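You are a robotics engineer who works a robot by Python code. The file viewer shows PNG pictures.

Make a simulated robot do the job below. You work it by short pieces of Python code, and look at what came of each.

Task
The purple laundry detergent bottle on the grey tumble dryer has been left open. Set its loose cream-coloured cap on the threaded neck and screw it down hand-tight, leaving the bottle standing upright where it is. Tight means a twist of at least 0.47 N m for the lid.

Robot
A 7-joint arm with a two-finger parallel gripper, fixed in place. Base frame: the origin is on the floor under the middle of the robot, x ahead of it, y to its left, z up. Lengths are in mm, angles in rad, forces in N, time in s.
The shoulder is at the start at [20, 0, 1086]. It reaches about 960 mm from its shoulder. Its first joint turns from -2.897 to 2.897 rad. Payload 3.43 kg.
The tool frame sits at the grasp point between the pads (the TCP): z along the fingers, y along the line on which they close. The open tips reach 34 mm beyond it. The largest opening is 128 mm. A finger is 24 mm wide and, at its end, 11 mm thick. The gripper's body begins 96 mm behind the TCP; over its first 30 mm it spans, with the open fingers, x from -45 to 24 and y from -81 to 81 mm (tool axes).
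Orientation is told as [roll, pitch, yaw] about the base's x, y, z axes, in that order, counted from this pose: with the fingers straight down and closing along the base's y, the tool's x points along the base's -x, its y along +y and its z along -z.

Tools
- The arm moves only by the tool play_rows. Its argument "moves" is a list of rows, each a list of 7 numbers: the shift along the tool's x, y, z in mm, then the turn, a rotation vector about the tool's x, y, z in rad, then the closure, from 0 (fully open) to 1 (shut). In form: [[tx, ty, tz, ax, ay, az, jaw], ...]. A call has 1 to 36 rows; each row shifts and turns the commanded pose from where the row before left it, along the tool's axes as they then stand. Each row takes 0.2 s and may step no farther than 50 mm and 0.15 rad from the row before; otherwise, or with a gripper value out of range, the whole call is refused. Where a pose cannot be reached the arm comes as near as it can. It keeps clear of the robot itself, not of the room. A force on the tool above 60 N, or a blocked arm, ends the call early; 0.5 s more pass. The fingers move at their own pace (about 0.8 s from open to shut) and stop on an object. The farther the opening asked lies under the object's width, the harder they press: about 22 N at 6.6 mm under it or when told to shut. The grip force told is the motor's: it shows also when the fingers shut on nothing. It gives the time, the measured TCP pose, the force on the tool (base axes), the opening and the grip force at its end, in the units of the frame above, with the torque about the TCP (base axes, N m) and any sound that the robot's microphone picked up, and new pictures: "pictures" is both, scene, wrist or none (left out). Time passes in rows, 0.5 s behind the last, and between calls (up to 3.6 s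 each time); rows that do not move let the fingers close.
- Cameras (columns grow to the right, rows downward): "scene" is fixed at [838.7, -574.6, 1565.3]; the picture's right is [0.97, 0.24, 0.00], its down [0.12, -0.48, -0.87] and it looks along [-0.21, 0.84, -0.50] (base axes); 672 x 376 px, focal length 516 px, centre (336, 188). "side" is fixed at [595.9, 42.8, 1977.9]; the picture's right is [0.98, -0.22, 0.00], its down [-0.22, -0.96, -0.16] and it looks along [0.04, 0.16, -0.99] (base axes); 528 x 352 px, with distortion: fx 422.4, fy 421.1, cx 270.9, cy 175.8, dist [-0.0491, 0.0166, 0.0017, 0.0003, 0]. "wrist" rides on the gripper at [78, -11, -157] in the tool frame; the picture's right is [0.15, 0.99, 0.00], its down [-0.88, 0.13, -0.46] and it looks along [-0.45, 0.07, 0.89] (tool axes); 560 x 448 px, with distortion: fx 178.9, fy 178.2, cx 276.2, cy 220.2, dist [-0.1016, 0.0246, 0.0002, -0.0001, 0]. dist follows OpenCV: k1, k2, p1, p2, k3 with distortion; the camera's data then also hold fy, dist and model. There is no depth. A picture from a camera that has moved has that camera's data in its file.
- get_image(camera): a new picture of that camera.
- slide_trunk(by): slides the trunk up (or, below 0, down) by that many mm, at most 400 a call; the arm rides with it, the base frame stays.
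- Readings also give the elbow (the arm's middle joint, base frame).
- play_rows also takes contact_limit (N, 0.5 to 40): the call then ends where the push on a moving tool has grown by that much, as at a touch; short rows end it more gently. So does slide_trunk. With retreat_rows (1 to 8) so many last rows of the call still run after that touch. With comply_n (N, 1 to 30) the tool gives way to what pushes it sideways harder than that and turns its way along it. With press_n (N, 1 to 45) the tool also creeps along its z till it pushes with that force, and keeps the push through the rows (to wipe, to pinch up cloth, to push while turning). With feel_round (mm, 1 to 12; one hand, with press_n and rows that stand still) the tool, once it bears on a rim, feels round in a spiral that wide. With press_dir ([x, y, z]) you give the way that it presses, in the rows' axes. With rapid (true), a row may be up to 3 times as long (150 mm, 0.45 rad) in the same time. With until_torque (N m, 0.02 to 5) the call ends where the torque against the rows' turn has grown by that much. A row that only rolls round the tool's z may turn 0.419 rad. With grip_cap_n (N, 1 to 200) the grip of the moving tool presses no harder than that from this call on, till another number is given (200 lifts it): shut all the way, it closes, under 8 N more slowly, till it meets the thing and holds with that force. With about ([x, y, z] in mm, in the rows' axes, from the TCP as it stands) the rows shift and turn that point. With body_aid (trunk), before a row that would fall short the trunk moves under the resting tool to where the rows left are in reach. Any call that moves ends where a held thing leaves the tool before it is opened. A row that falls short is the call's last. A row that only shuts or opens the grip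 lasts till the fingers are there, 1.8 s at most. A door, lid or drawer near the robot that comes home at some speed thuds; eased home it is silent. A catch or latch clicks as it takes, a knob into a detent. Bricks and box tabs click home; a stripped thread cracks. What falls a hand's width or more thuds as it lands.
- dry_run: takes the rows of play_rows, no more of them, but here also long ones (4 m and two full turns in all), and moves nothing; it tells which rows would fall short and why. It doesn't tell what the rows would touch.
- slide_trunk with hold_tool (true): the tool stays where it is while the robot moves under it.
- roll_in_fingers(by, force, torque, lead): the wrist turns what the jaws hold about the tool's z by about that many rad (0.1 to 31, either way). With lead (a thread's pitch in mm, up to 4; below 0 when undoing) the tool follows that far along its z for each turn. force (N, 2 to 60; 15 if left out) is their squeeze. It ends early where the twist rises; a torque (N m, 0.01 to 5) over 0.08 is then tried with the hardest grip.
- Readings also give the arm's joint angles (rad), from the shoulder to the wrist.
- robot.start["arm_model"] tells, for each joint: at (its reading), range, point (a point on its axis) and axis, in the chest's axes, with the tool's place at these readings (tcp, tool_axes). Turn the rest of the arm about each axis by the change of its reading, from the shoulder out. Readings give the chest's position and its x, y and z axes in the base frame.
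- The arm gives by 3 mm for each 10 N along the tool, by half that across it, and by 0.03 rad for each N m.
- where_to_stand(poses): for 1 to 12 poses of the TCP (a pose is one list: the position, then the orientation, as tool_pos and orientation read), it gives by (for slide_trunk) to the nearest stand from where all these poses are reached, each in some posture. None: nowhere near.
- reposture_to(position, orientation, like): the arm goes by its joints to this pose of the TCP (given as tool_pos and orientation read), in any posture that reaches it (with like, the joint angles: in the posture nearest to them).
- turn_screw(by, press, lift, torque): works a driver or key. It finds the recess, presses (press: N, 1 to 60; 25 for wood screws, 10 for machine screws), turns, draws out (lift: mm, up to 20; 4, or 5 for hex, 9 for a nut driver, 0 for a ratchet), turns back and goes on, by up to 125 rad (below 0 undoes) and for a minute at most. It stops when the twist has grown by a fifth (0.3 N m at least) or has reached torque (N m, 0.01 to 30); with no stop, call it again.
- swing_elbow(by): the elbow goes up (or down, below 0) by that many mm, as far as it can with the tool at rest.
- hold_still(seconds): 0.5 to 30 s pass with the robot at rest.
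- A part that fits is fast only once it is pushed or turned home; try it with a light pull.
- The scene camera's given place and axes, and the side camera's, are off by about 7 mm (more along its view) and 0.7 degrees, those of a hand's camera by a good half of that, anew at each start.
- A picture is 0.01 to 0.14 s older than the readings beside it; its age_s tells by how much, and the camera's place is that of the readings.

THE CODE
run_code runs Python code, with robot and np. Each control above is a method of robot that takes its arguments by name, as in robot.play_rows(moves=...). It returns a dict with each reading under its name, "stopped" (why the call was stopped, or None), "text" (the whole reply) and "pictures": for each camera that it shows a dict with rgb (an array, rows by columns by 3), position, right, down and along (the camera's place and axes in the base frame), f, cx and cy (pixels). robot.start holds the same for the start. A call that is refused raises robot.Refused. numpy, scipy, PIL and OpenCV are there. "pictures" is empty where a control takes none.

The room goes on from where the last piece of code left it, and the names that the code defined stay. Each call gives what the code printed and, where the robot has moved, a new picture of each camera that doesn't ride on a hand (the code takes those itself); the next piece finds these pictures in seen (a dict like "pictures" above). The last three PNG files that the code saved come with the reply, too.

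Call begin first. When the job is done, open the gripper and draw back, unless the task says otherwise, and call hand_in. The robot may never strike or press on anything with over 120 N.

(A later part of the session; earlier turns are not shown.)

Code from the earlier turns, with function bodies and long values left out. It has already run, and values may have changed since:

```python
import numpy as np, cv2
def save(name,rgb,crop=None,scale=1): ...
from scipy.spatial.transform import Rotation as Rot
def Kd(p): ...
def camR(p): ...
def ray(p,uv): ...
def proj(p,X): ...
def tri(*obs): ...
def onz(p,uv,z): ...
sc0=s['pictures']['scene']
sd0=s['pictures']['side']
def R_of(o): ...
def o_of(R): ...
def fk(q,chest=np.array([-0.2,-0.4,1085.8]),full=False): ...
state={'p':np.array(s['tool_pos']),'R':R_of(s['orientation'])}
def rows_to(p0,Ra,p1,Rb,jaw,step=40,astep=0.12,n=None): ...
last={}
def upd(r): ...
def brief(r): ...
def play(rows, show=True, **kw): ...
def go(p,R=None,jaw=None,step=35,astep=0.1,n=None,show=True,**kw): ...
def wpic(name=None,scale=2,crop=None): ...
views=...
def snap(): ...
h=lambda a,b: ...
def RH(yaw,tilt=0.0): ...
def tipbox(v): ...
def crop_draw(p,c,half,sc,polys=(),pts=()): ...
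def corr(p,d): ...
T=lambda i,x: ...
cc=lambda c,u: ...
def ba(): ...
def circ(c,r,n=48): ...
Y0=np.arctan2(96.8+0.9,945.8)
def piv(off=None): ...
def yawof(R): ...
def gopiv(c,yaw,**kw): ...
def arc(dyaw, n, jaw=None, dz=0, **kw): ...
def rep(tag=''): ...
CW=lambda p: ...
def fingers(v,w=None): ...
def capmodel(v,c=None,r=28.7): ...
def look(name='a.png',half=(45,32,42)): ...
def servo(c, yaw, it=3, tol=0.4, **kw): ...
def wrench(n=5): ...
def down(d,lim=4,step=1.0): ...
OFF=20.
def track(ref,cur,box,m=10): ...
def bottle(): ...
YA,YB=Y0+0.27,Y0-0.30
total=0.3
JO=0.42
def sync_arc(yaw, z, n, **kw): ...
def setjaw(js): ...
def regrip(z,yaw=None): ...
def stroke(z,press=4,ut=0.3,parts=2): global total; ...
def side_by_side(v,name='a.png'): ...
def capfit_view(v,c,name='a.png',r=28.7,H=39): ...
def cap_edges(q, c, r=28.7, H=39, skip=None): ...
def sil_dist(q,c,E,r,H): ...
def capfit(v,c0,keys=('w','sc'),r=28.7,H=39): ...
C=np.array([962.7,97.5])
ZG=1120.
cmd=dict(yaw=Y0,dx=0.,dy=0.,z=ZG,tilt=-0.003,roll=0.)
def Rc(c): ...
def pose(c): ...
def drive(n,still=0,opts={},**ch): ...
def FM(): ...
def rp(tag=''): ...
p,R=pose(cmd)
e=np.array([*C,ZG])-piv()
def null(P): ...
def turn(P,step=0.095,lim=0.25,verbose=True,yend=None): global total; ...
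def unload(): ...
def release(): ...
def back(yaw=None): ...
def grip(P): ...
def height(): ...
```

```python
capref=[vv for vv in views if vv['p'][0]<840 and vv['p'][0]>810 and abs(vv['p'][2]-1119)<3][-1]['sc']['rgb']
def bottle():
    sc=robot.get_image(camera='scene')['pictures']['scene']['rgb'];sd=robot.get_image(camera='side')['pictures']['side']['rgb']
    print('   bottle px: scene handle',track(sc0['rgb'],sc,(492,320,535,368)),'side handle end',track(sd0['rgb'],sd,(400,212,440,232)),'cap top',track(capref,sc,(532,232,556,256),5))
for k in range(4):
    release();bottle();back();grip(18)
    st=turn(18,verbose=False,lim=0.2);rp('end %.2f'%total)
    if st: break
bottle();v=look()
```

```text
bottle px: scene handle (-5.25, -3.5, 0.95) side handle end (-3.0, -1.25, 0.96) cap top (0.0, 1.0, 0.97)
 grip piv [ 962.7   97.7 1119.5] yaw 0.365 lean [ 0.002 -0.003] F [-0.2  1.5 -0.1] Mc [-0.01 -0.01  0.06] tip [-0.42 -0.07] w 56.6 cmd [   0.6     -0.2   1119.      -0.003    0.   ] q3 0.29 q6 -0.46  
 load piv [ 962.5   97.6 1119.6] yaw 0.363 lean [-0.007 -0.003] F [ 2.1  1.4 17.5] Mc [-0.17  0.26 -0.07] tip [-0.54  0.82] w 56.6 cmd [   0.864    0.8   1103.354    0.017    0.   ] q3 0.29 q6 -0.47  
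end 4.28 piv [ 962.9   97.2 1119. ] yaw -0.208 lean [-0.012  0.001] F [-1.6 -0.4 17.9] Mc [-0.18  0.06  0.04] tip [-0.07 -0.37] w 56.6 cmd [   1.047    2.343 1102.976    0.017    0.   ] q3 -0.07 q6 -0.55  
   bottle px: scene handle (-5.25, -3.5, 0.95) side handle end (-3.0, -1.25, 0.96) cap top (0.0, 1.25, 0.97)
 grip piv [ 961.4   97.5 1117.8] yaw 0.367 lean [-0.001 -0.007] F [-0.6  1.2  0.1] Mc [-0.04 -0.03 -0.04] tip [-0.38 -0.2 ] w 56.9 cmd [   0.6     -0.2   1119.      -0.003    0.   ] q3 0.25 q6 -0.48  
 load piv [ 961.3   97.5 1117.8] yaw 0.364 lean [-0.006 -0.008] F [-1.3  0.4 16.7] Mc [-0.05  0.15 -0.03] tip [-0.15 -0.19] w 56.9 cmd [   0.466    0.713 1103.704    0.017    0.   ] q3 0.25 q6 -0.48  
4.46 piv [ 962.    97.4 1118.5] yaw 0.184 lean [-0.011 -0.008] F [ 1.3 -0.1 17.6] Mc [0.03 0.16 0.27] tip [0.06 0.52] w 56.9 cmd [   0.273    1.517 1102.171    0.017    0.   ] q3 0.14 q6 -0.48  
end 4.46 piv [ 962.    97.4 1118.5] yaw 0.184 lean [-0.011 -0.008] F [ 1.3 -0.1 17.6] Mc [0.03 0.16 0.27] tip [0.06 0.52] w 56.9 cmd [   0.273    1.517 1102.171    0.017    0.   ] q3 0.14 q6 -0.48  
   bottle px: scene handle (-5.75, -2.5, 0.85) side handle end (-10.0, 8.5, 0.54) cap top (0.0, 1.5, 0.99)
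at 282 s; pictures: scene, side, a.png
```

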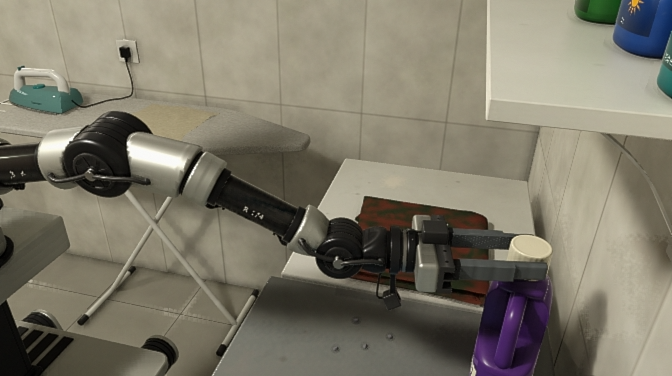

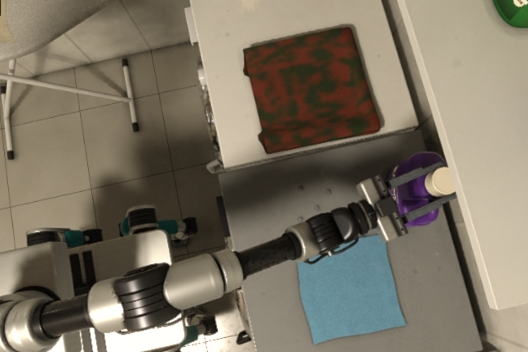

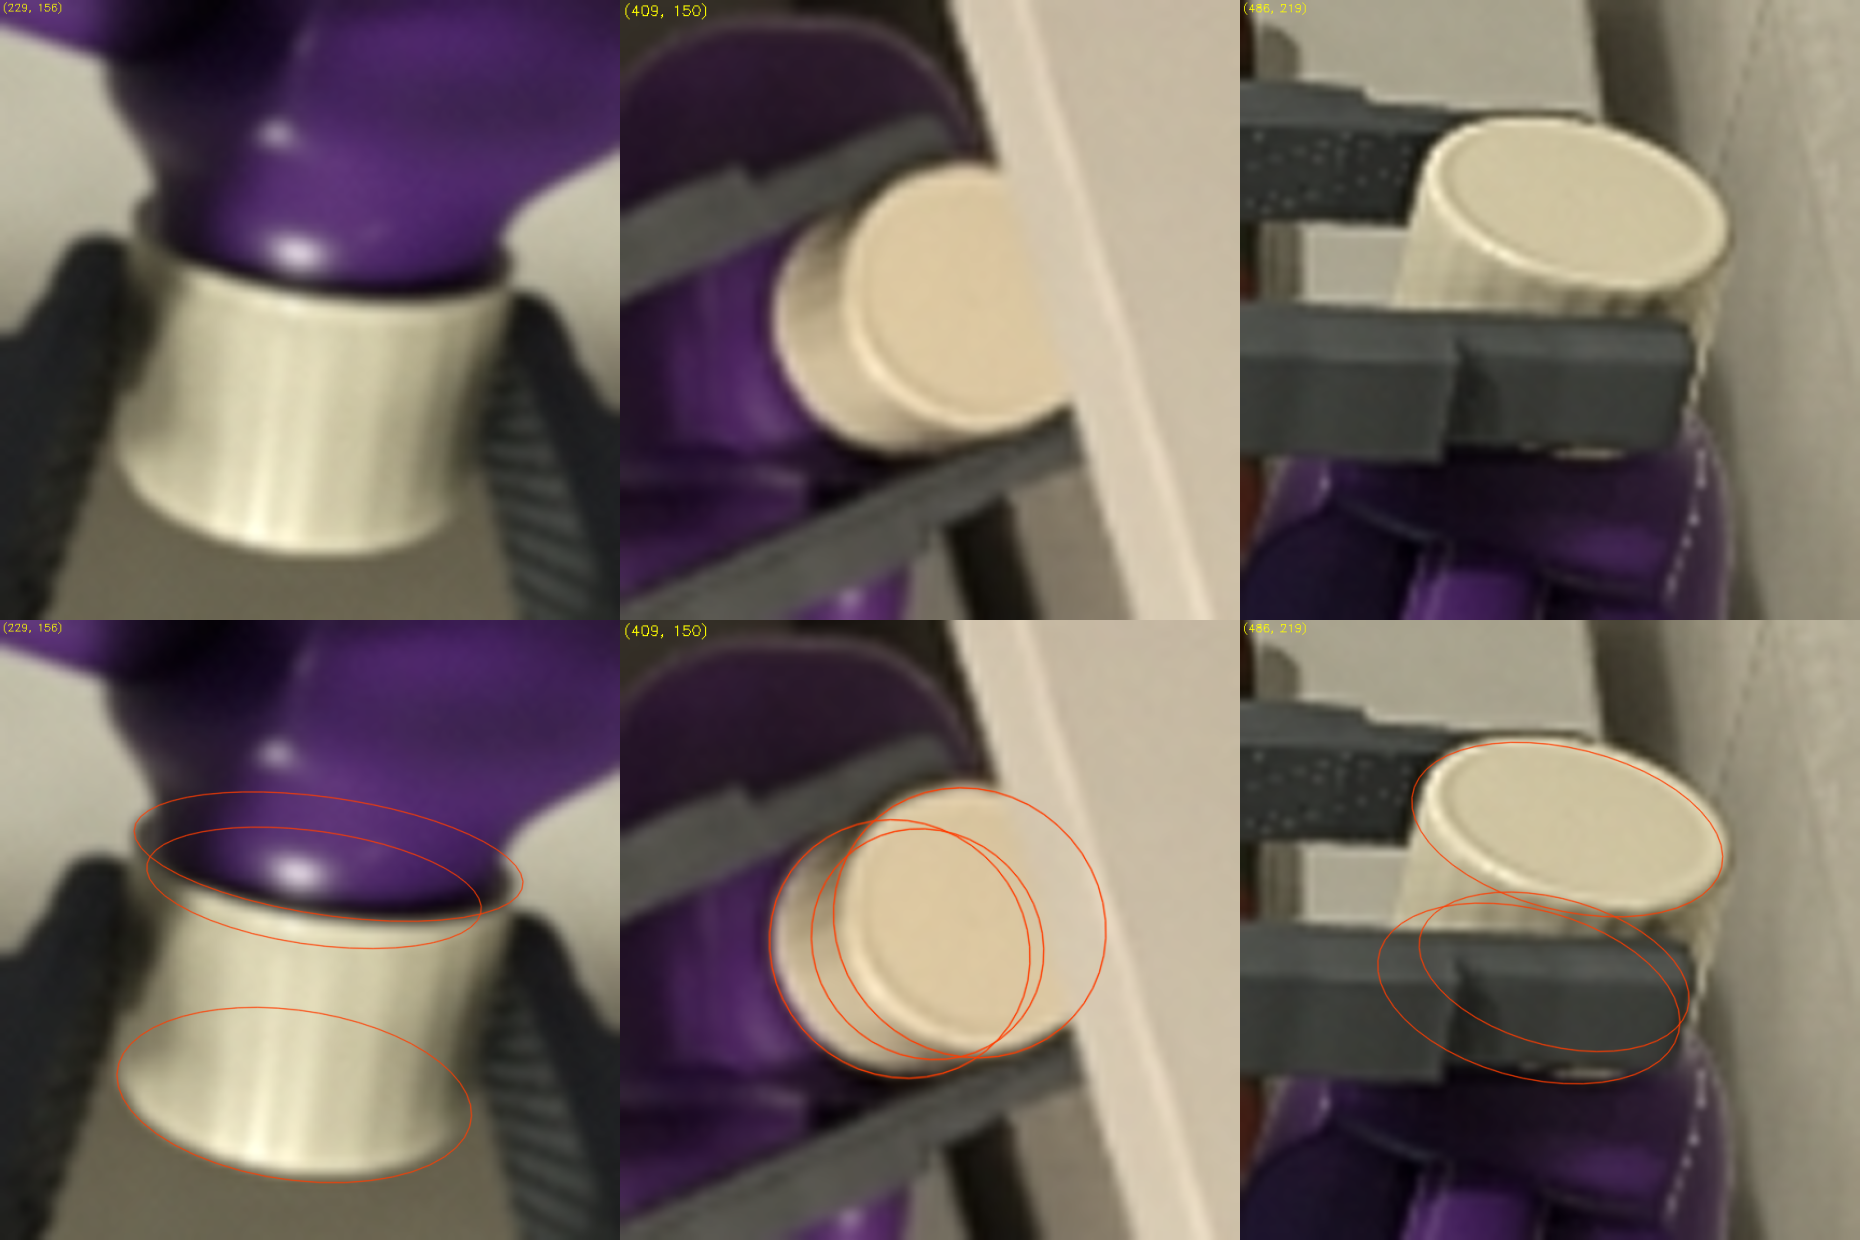

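```python
def scn(): return robot.get_image(camera='scene')['pictures']['scene']['rgb']
ref=scn()
def bt(): return track(ref,scn(),(486,318,530,366),8)
drive(5,3,z=cmd['z']-7,tilt=0.026);rp('P')
drive(2,3,**null(25));rp('P');print(bt())
for i in range(10):
    y=yawof(R_of(last['orientation']))
    drive(4,3,yaw=cmd['yaw']-0.025,**null(25));total+=y-yawof(R_of(last['orientation']))
    b=bt();rp('%.2f'%total);print('     ',b)
    F,Mc=FM()
    if Mc[2]>0.68 or abs(b[0])>1.2 or last['stopped'] or F[2]<18: break
```

```text
P piv [ 962.1   97.4 1118.3] yaw 0.180 lean [-0.016 -0.008] F [ 0.   0.7 24.7] Mc [-0.13  0.06  0.26] tip [-0.31  0.06] w 56.9 cmd [   0.273    1.517 1095.171    0.026    0.   ] q3 0.14 q6 -0.48  
P piv [ 962.2   97.3 1118.4] yaw 0.178 lean [-0.018 -0.01 ] F [-0.1 -0.7 25.3] Mc [-0.12 -0.01  0.23] tip [ 0.06 -0.03] w 56.9 cmd [   0.299    1.978 1094.947    0.026    0.   ] q3 0.14 q6 -0.48  
(0.0, 0.0, 1.0)
4.48 piv [ 962.    97.3 1118.4] yaw 0.163 lean [-0.022 -0.01 ] F [ 2.   1.  25.1] Mc [-0.08  0.04  0.33] tip [-0.35  0.58] w 56.9 cmd [   0.285    1.888 1095.143    0.026    0.   ] q3 0.12 q6 -0.49  
      (0.0, -0.25, 0.99)
4.51 piv [ 961.6   96.6 1117.1] yaw 0.135 lean [-0.022 -0.008] F [-0.8 -1.  25.2] Mc [-0.16  0.07  0.38] tip [ 0.12 -0.16] w 56.9 cmd [   0.542    2.408 1095.206    0.026    0.   ] q3 0.10 q6 -0.49  
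      (0.0, -0.25, 0.98)
4.53 piv [ 961.7   96.9 1117.4] yaw 0.109 lean [-0.021 -0.006] F [ 0.2 -0.5 24.7] Mc [-0.04  0.01  0.46] tip [0.09 0.05] w 56.9 cmd [   0.472    2.234 1095.339    0.026    0.   ] q3 0.07 q6 -0.50  
      (-0.25, -0.75, 0.95)
4.56 piv [ 961.7   96.8 1117.4] yaw 0.084 lean [-0.022 -0.006] F [ 1.2  0.7 25.6] Mc [-0.04 -0.11  0.33] tip [-0.24  0.21] w 56.9 cmd [   0.496    2.107 1095.108    0.026    0.   ] q3 0.04 q6 -0.50  
      (-1.0, -1.0, 0.91)
4.59 piv [ 961.5   97.5 1118.5] yaw 0.055 lean [-0.02  -0.005] F [-1.2 -0.3 24.5] Mc [ 0.01 -0.22  0.37] tip [ 0.09 -0.56] w 56.9 cmd [   0.587    2.458 1095.521    0.026    0.   ] q3 0.02 q6 -0.49  
      (-2.25, -2.0, 0.82)
at 293 s; pictures: scene, side
```

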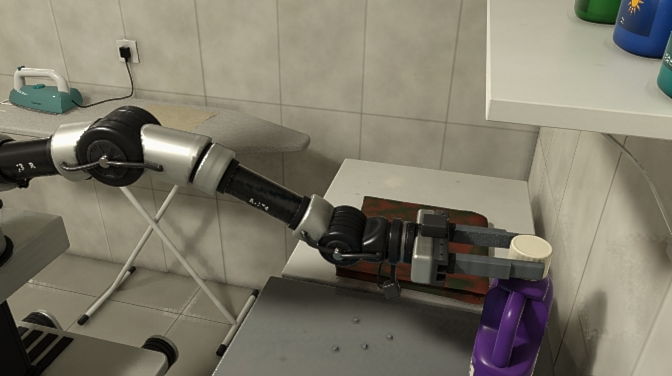

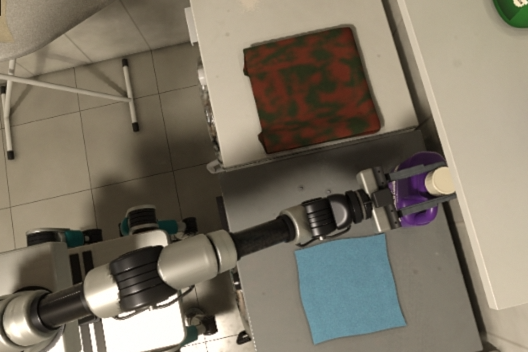

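```python
ref=scn();z00=piv()[2]
drive(3,3,yaw=cmd['yaw']+0.008,tilt=0.036);rp('ease')
for P in [29,33,37,40]:
    F,Mc=FM();n=null(P);n['z']=cmd['z']-np.clip((P-F[2])*1.0,-5,5)
    drive(5,4,tilt=0.036+0.0018*(P-25),**n);rp('P%d'%P)
    if piv()[2]<z00-3 or last['stopped'] or np.hypot(*FM()[0][:2])>6: break
print(bt(),last['finger_force'])
v=look()
```

```text
ease piv [ 961.5   97.6 1118.5] yaw 0.058 lean [-0.02  -0.005] F [ 1.4  0.5 24.2] Mc [-0.18 -0.28  0.17] tip [-0.31  0.11] w 56.9 cmd [   0.587    2.458 1095.521    0.036    0.   ] q3 0.02 q6 -0.49  
P29 piv [ 961.6   97.5 1118.4] yaw 0.060 lean [-0.015 -0.005] F [-1.5  1.2 28.3] Mc [-0.15 -0.17  0.14] tip [-0.46 -0.58] w 56.9 cmd [   0.635    2.918 1090.731    0.043    0.   ] q3 0.02 q6 -0.48  
P33 piv [ 961.6   97.5 1118.3] yaw 0.059 lean [-0.013 -0.006] F [-1.   0.1 33.1] Mc [-0.08 -0.13  0.1 ] tip [-0.1  -0.39] w 56.9 cmd [   0.379    3.605 1086.041    0.05     0.   ] q3 0.02 q6 -0.48  
P37 piv [ 962.9   97.6 1116.1] yaw 0.056 lean [-0.012 -0.006] F [-0.5  0.6 34.5] Mc [-0.1  -0.11  0.05] tip [-0.27 -0.25] w 56.9 cmd [   0.206    3.758 1082.181    0.058    0.   ] q3 0.02 q6 -0.48  
P40 piv [ 962.6   98.5 1110.7] yaw 0.057 lean [-0.006 -0.006] F [ 1.6 -0.1 34.4] Mc [-0.13  0.01  0.07] tip [-0.1   0.43] w 56.9 cmd [   0.094    4.152 1077.181    0.063    0.   ] q3 0.02 q6 -0.48  
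(0.0, -0.25, 0.99) 21.6
at 302 s; pictures: scene, side, a.png
```

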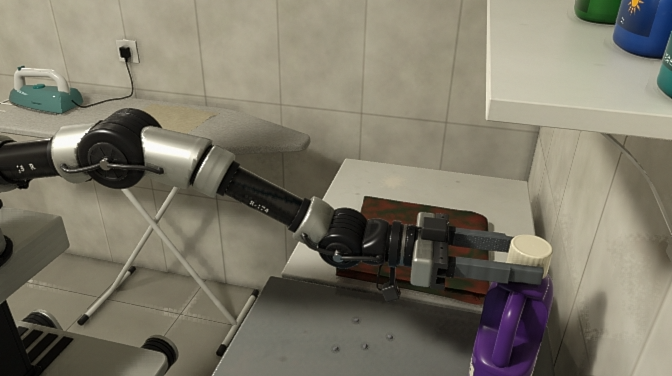

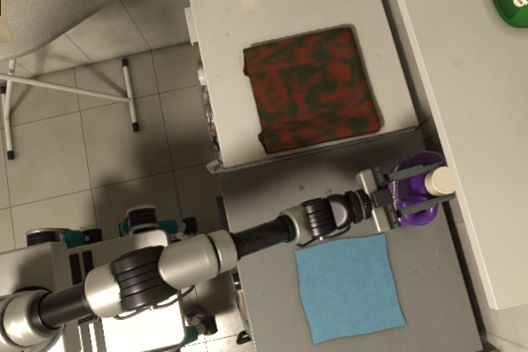

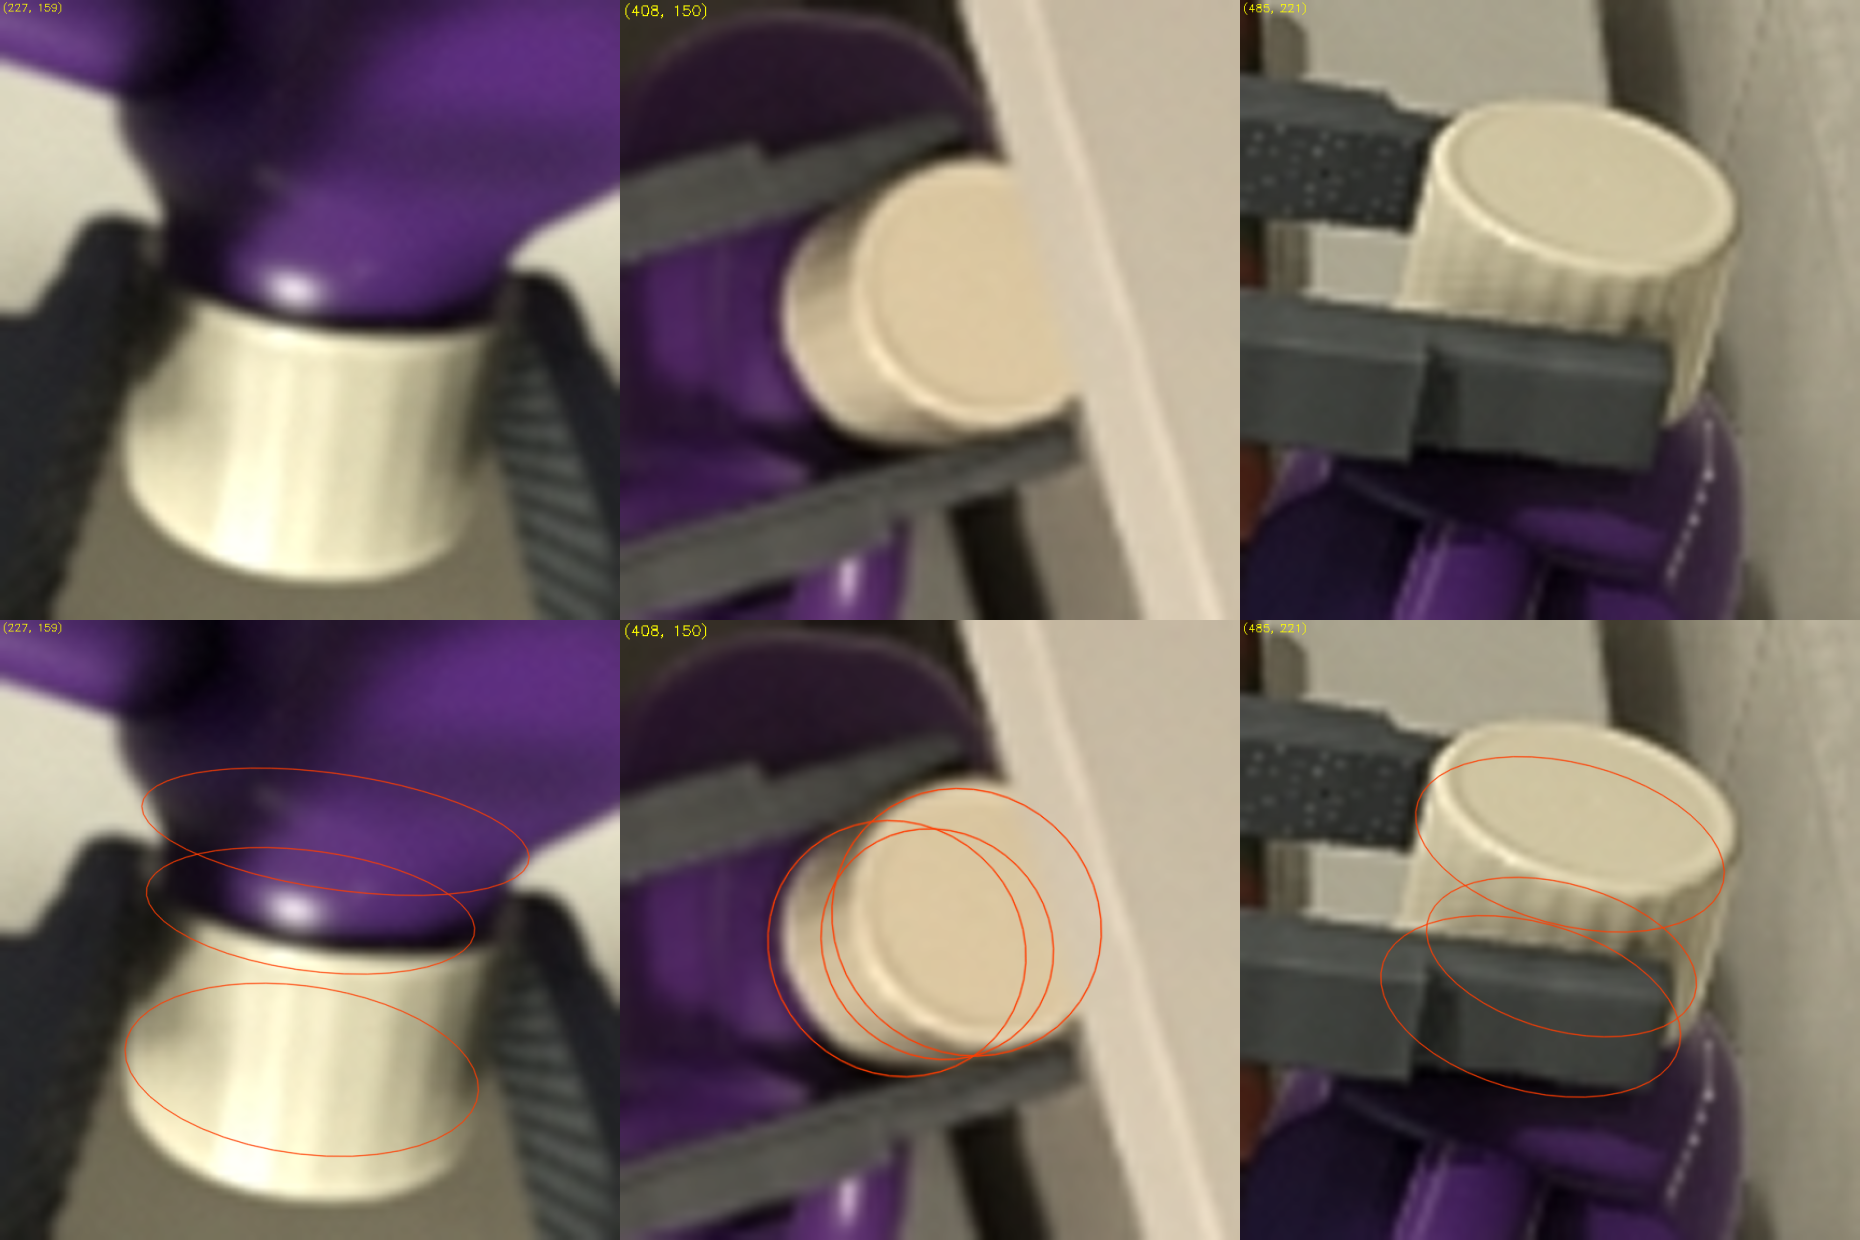

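```python
z=piv()[2]
drive(12,3,z=z-4,tilt=0.0,dy=1.0,dx=0.4);rp('unload')
F,Mc=FM();drive(2,2,z=cmd['z']+np.clip(F[2]-1.5,0,4)*0.7,tilt=-0.003);rp('unload')
setjaw([JO]);rp('open')
drive(10,3,z=1165,yaw=Y0+0.08,dx=0.3,dy=0.3);rp('up')
bottle()
v=snap();c,e=capfit(v,[962.7,97.7,1098],keys=('w','sc'));print(c,e)
capfit_view(v,c,'b.png');side_by_side(v)
```

```text
unload piv [ 962.7   98.5 1110.7] yaw 0.061 lean [-0.002 -0.004] F [-0.3  3.1  4.2] Mc [ 0.01 -0.07 -0.04] tip [-0.81 -0.14] w 56.9 cmd [   0.4      1.    1106.729    0.       0.   ] q3 0.02 q6 -0.49  
unload piv [ 962.6   98.5 1110.8] yaw 0.062 lean [-0.004 -0.006] F [-0.5  2.7  2.5] Mc [-0.02  0.06 -0.07] tip [-0.75 -0.06] w 56.9 cmd [   0.4      1.    1108.64    -0.003    0.   ] q3 0.02 q6 -0.49  
open piv [ 961.3   96.  1108.8] yaw 0.060 lean [-0.002 -0.005] F [0.1 0.9 0.7] Mc [ 0.02  0.   -0.02] tip [-0.22  0.02] w 74.2 cmd [   0.4      1.    1108.64    -0.003    0.   ] q3 0.02 q6 -0.49  
up piv [ 961.1   94.9 1164.5] yaw 0.170 lean [-0.002 -0.007] F [ 0.  -0.2 -0.1] Mc [ 0.01 -0.   -0.01] tip [0.07 0.01] w 74.2 cmd [   0.3      0.3   1165.      -0.003    0.   ] q3 0.15 q6 -0.41  
   bottle px: scene handle (-8.0, -5.0, 0.87) side handle end (-7.25, 1.0, 0.58) cap top (-5.0, -5.0, 0.01)
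[ 964.9   99.2 1098.5] 0.56
at 309 s; pictures: scene, side, b.png, a.png
```

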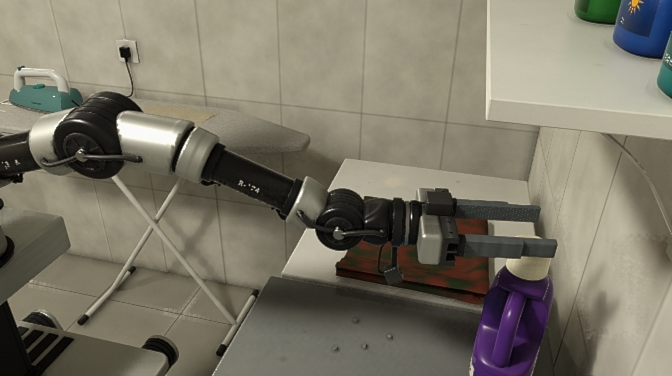

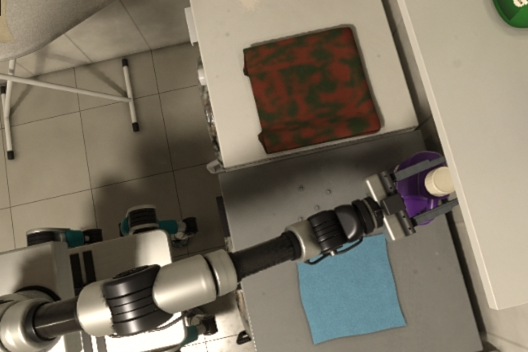

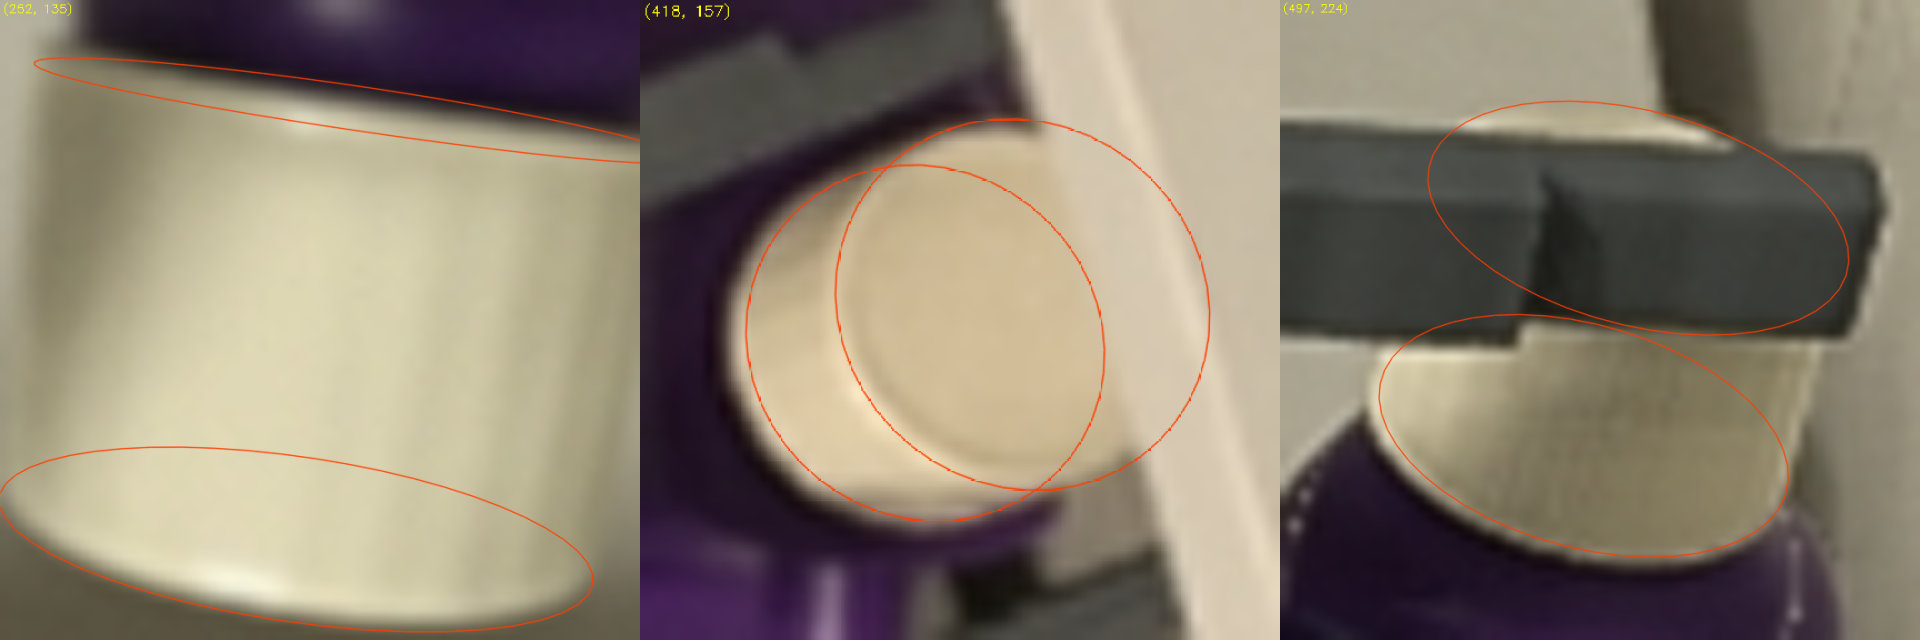

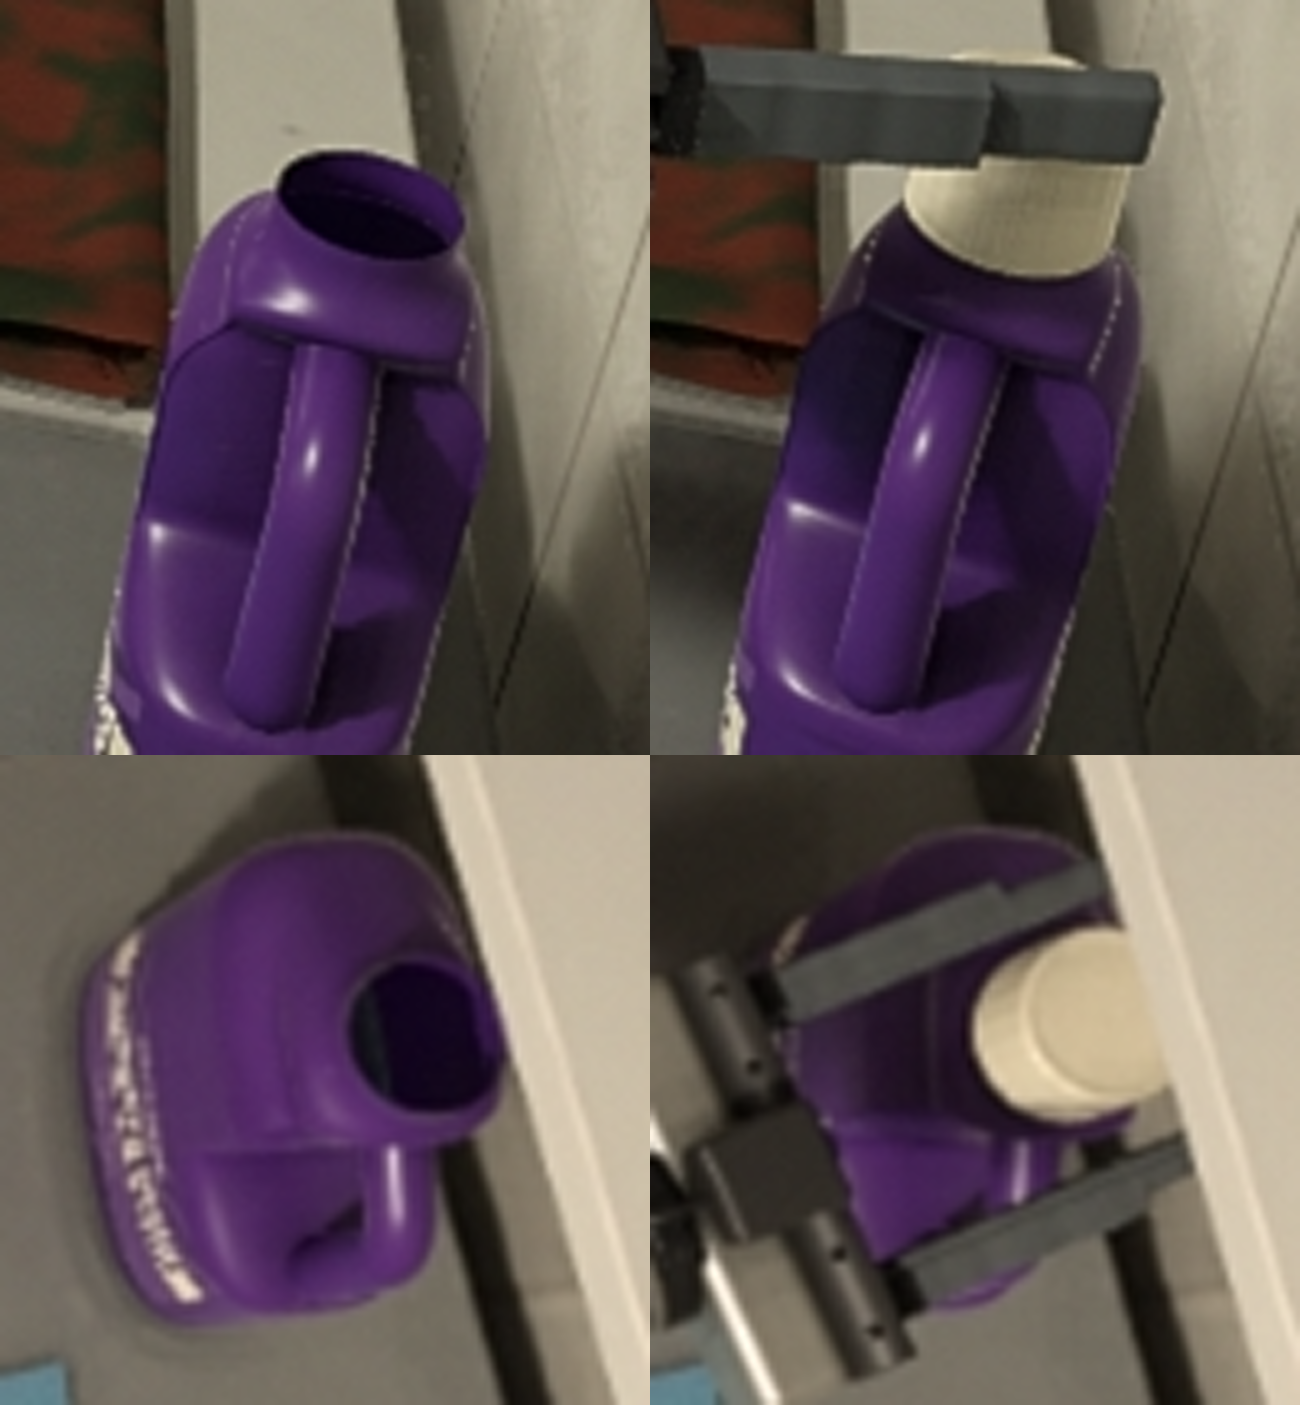

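```python
OFF=18.;C=np.array([963.,98.3])
setjaw([0.55,0.656,0.656])
drive(4,3,z=1158,yaw=Y0+0.12,dx=0.8,dy=1.0,tilt=0.0,roll=0.0);rp('above')
for i in range(3):
    e=np.array([*C])-piv()[:2]
    if np.abs(e).max()<0.6: break
    drive(2,4,dx=cmd['dx']+0.6*e[0],dy=cmd['dy']+0.6*e[1]);rp('centre')
for i in range(8):
    drive(3,3,z=cmd['z']-2.5);rp('down')
    if FM()[0][2]>3: break
v=look()
```

```text
above piv [ 963.1   96.7 1157.5] yaw 0.210 lean [-0.002 -0.008] F [-0.1 -0.2 -0. ] Mc [-0.01  0.03  0.  ] tip [0.04 0.01] w 43.7 cmd [   0.8    1.  1158.     0.     0. ] q3 0.21 q6 -0.40  
centre piv [ 962.8   96.8 1157.5] yaw 0.207 lean [-0.001 -0.005] F [-0.  -0.3 -0.3] Mc [ 0.   -0.01 -0.02] tip [ 0.09 -0.01] w 43.7 cmd [   0.737    1.989 1158.       0.       0.   ] q3 0.21 q6 -0.39  
centre piv [ 963.6  100.2 1158.1] yaw 0.207 lean [-0.001 -0.005] F [ 0.2  0.1 -0.4] Mc [-0.01 -0.01  0.01] tip [-0.04  0.05] w 43.7 cmd [   0.848    2.889 1158.       0.       0.   ] q3 0.21 q6 -0.39  
centre piv [ 962.9   98.  1157. ] yaw 0.209 lean [-0.002 -0.008] F [-0.1  0.   0.1] Mc [-0.01  0.02  0.03] tip [-0.02 -0.  ] w 43.7 cmd [   0.478    1.75  1158.       0.       0.   ] q3 0.21 q6 -0.40  
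down piv [ 963.5   98.9 1154.8] yaw 0.211 lean [-0.002 -0.007] F [-0.2  0.2 -0.1] Mc [ 0.04 -0.    0.02] tip [-0.   -0.05] w 43.7 cmd [   0.478    1.75  1155.5      0.       0.   ] q3 0.21 q6 -0.40  
down piv [ 962.6   98.3 1152. ] yaw 0.208 lean [-0.002 -0.006] F [-0.4 -0.  -0.1] Mc [ 0.   -0.01 -0.  ] tip [ 0.01 -0.13] w 43.7 cmd [   0.478    1.75  1153.       0.       0.   ] q3 0.20 q6 -0.41  
down piv [ 961.9   98.4 1149.7] yaw 0.207 lean [-0.002 -0.006] F [ 0.  -0.   0.4] Mc [-0.    0.01  0.02] tip [0.01 0.01] w 43.7 cmd [   0.478    1.75  1150.5      0.       0.   ] q3 0.20 q6 -0.41  
down piv [ 961.4   97.6 1148.8] yaw 0.208 lean [-0.003 -0.006] F [-0.3  0.8  2. ] Mc [-0.03 -0.01 -0.04] tip [-0.24 -0.11] w 43.7 cmd [   0.478    1.75  1148.       0.       0.   ] q3 0.20 q6 -0.41  
down piv [ 961.3   97.7 1148.6] yaw 0.208 lean [-0.006 -0.005] F [0.8 0.8 4.7] Mc [-0.1   0.03 -0.04] tip [-0.31  0.26] w 43.7 cmd [   0.478    1.75  1145.5      0.       0.   ] q3 0.20 q6 -0.42
at 322 s; pictures: scene, side, a.png
```

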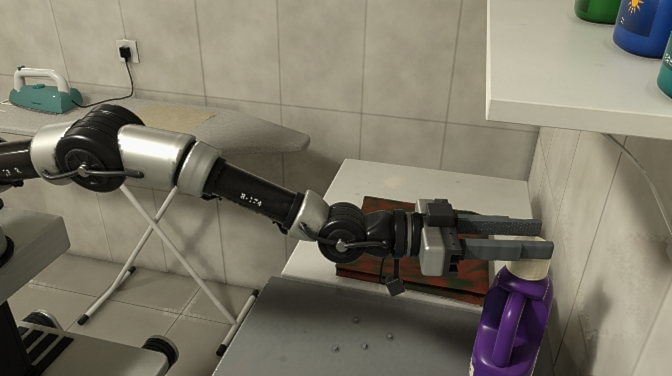

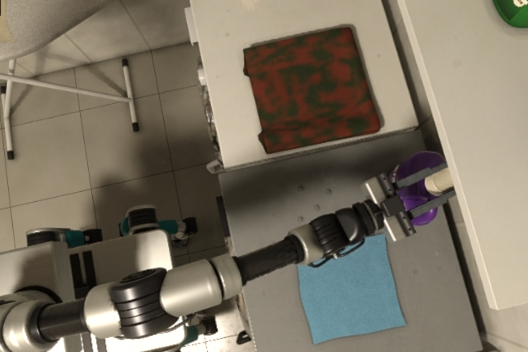

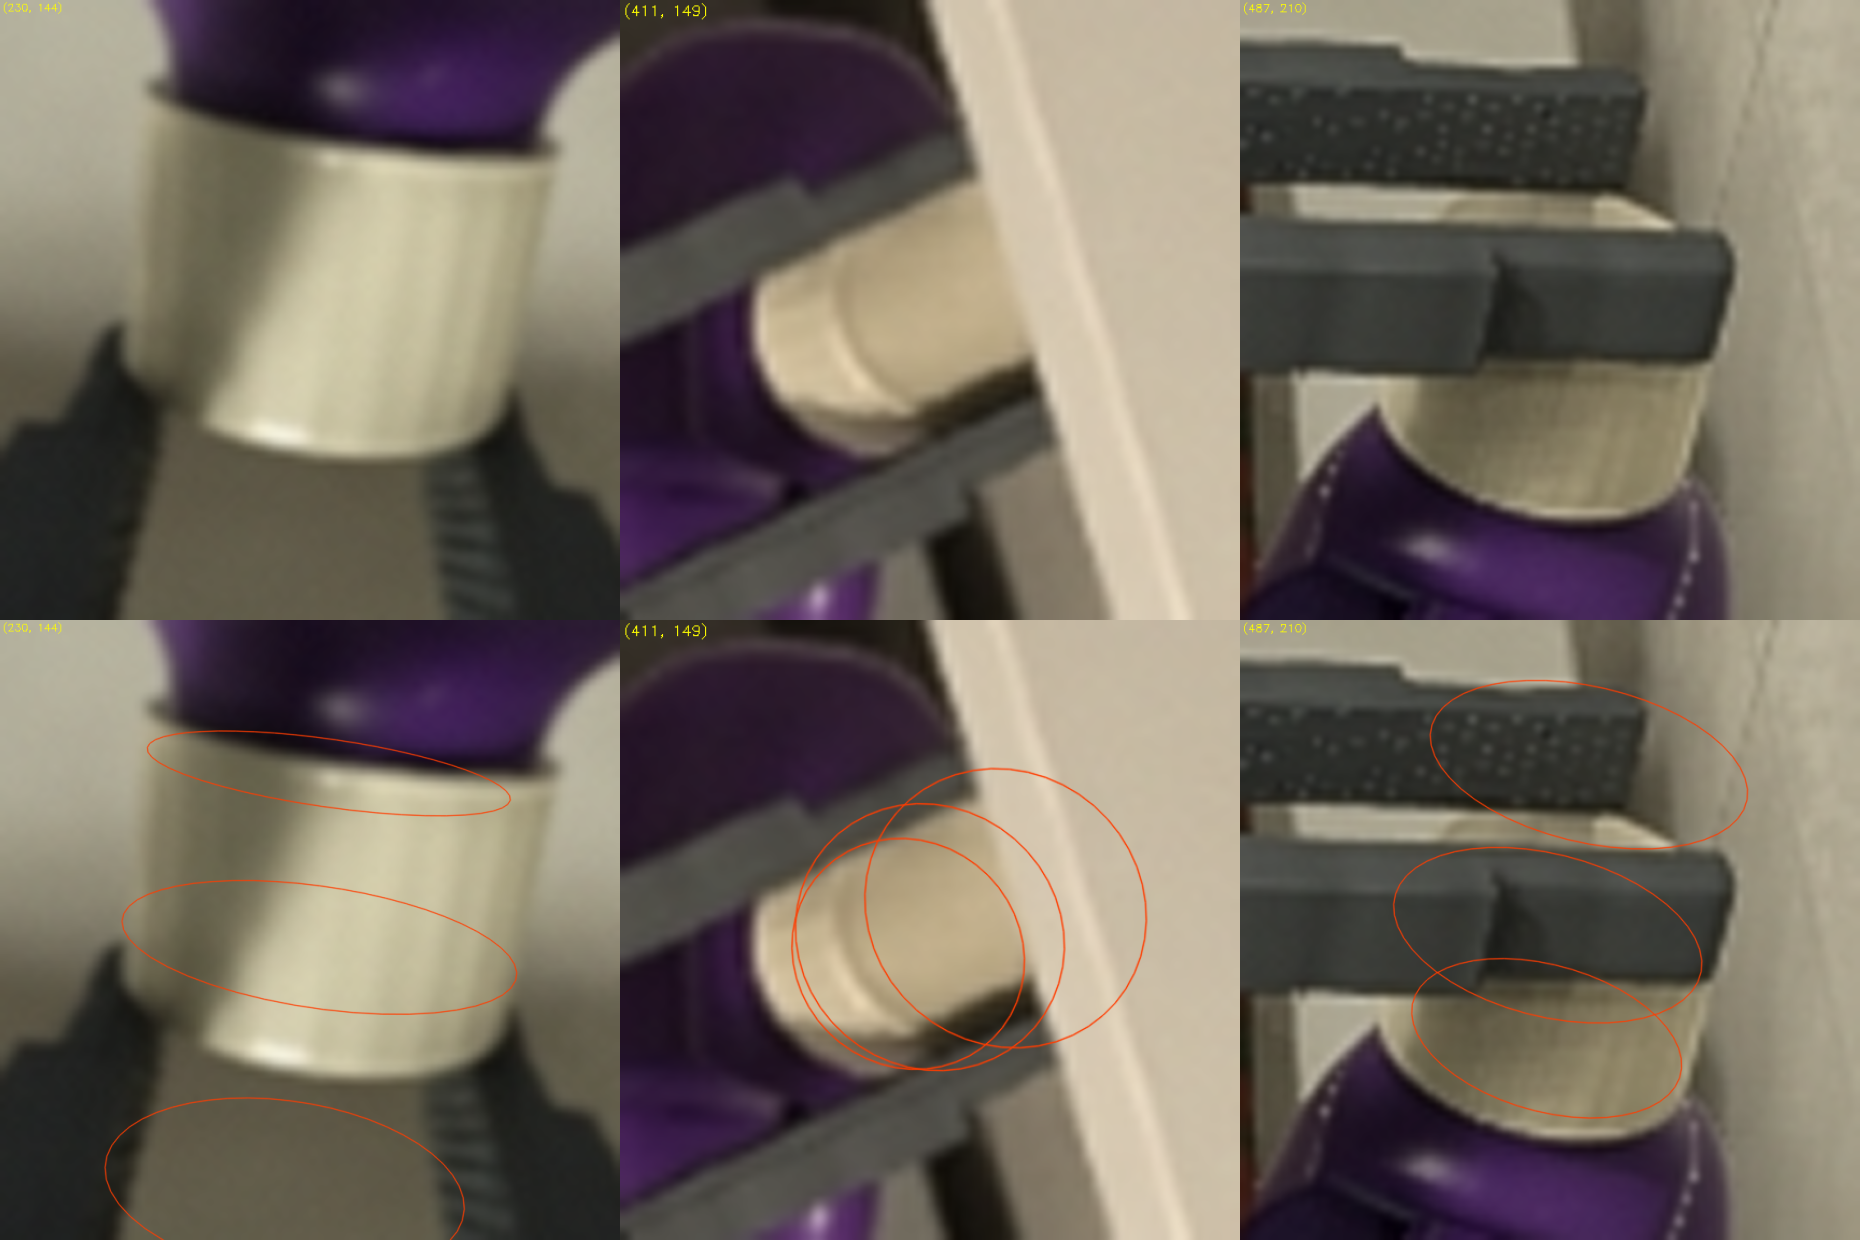

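```python
def null2(P,ff=True):
    F,Mc=FM();R=R_of(last['orientation']);n=null(P)
    dz=np.clip((P-F[2])*0.9,-5,5);n['z']=cmd['z']-dz
    n['tilt']=cmd['tilt']+0.0018*dz+np.clip(0.015*(Mc@R[:,1]),-.005,.005)
    n['roll']=cmd['roll']+np.clip(0.015*(Mc@R[:,2]),-.005,.005)
    return n
ref=scn()
for P in [10,15,20,25,30,35,40,45,45,45]:
    drive(4,3,**null2(P));rp('P%d'%P)
    if piv()[2]<1145 or last['stopped'] or np.hypot(*FM()[0][:2])>6: break
print(bt())
```

```text
P10 piv [ 961.4   97.8 1148.5] yaw 0.207 lean [-0.003 -0.002] F [-2.2 -0.7 10. ] Mc [-0.03  0.07 -0.01] tip [ 0.17 -0.54] w 43.7 cmd [   0.592    2.214 1140.703    0.009   -0.001] q3 0.20 q6 -0.41  
P15 piv [ 961.4   97.8 1148.4] yaw 0.210 lean [-0.    -0.005] F [-0.5  0.6 15.2] Mc [-0.12  0.1  -0.02] tip [-0.27 -0.04] w 43.7 cmd [   0.353    1.962 1136.239    0.019   -0.002] q3 0.20 q6 -0.40  
P20 piv [ 961.2   97.8 1148.4] yaw 0.212 lean [-0.006 -0.003] F [ 1.7  0.4 18.8] Mc [-0.06  0.11 -0.19] tip [-0.16  0.56] w 43.7 cmd [   0.337    2.363 1131.901    0.028   -0.003] q3 0.21 q6 -0.41  
P25 piv [ 961.4   97.8 1148.3] yaw 0.210 lean [ 0.003 -0.004] F [ 0.5  0.6 23.2] Mc [-0.08  0.03 -0.04] tip [-0.23  0.15] w 43.7 cmd [   0.585    2.594 1126.901    0.039   -0.004] q3 0.21 q6 -0.40  
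P30 piv [ 961.3   97.9 1148.2] yaw 0.210 lean [-0.001 -0.   ] F [ 1.5 -0.2 28.8] Mc [-0.03  0.12  0.03] tip [0.04 0.53] w 43.7 cmd [   0.653    2.928 1121.901    0.049   -0.005] q3 0.20 q6 -0.40  
P35 piv [ 961.3   97.7 1148.2] yaw 0.206 lean [ 0.002 -0.001] F [ 2.  -0.2 33.4] Mc [-0.07  0.02 -0.01] tip [-0.01  0.55] w 43.7 cmd [   0.888    2.87  1116.901    0.059   -0.005] q3 0.21 q6 -0.39  
P40 piv [ 962.8   98.  1149. ] yaw 0.209 lean [0.    0.003] F [ 3.1 -0.5 39.6] Mc [0.05 0.03 0.06] tip [0.2  0.86] w 43.7 cmd [   1.134    2.886 1111.901    0.069   -0.006] q3 0.20 q6 -0.39  
P45 piv [ 965.8   97.2 1149.3] yaw 0.209 lean [-0.002 -0.005] F [-0.2 -0.2 43.1] Mc [-0.12  0.81  0.02] tip [-0.06  0.75] w 43.7 cmd [   1.517    2.597 1107.086    0.078   -0.005] q3 0.21 q6 -0.39 stopped in row 7: the arm was blocked (hand on something outside); the commanded pose is now the measured one 
(1.25, 0.25, 0.98)
at 335 s; pictures: scene, side
```

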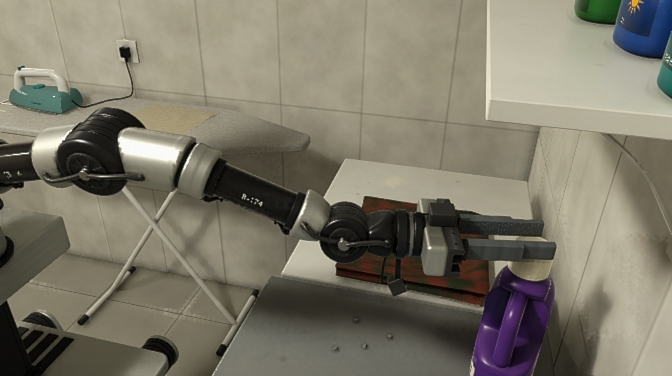

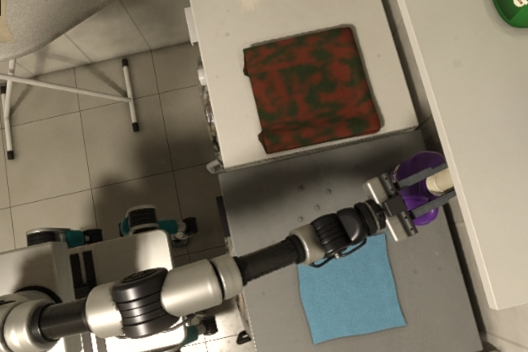

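```python
print(last['text'])
r=upd(robot.hold_still(seconds=1));rp('now');print(bt())
v=snap();side_by_side(v)
```

```text
time_s: 334.5
tool_pos: [948.2, 93.5, 1149.3]
orientation: [2.122, -1.566, -1.913]
ft_force: [-2.4, 0.3, 8.6]
mean force: [-0.23, -0.24, 43.12]
torque: [0.04, 0.05, 0.02]
gripper_width: 43.7
finger_force: 0.0
joint angles: [0.017, 1.194, 0.209, 0.778, -0.389, -0.391, 0.168]
elbow: [368.5, -1.1, 1247.0]
joints allow a turn about the tool's z of: [5.934, -5.236]
trunk travel left (down, up): [-211.0, 113.0]
chest position: [-0.4, 0.9, 1146.3]
chest axes: [[1.0, 0.0, 0.001], [0.0, 1.0, 0.0002], [-0.001, -0.0002, 1.0]]
stops so far: 1
stopped in row 7: the arm was blocked (hand on something outside); the commanded pose is now the measured one
now piv [ 965.8   97.2 1149.4] yaw 0.207 lean [ 0.001 -0.003] F [-2.5 -0.   6.8] Mc [-0.01  0.16  0.02] tip [ 0.01 -0.53] w 43.7 cmd [   1.517    2.597 1107.086    0.078   -0.005] q3 0.21 q6 -0.39  
(1.25, 0.25, 0.98)
at 336 s; pictures: scene, side, a.png
```

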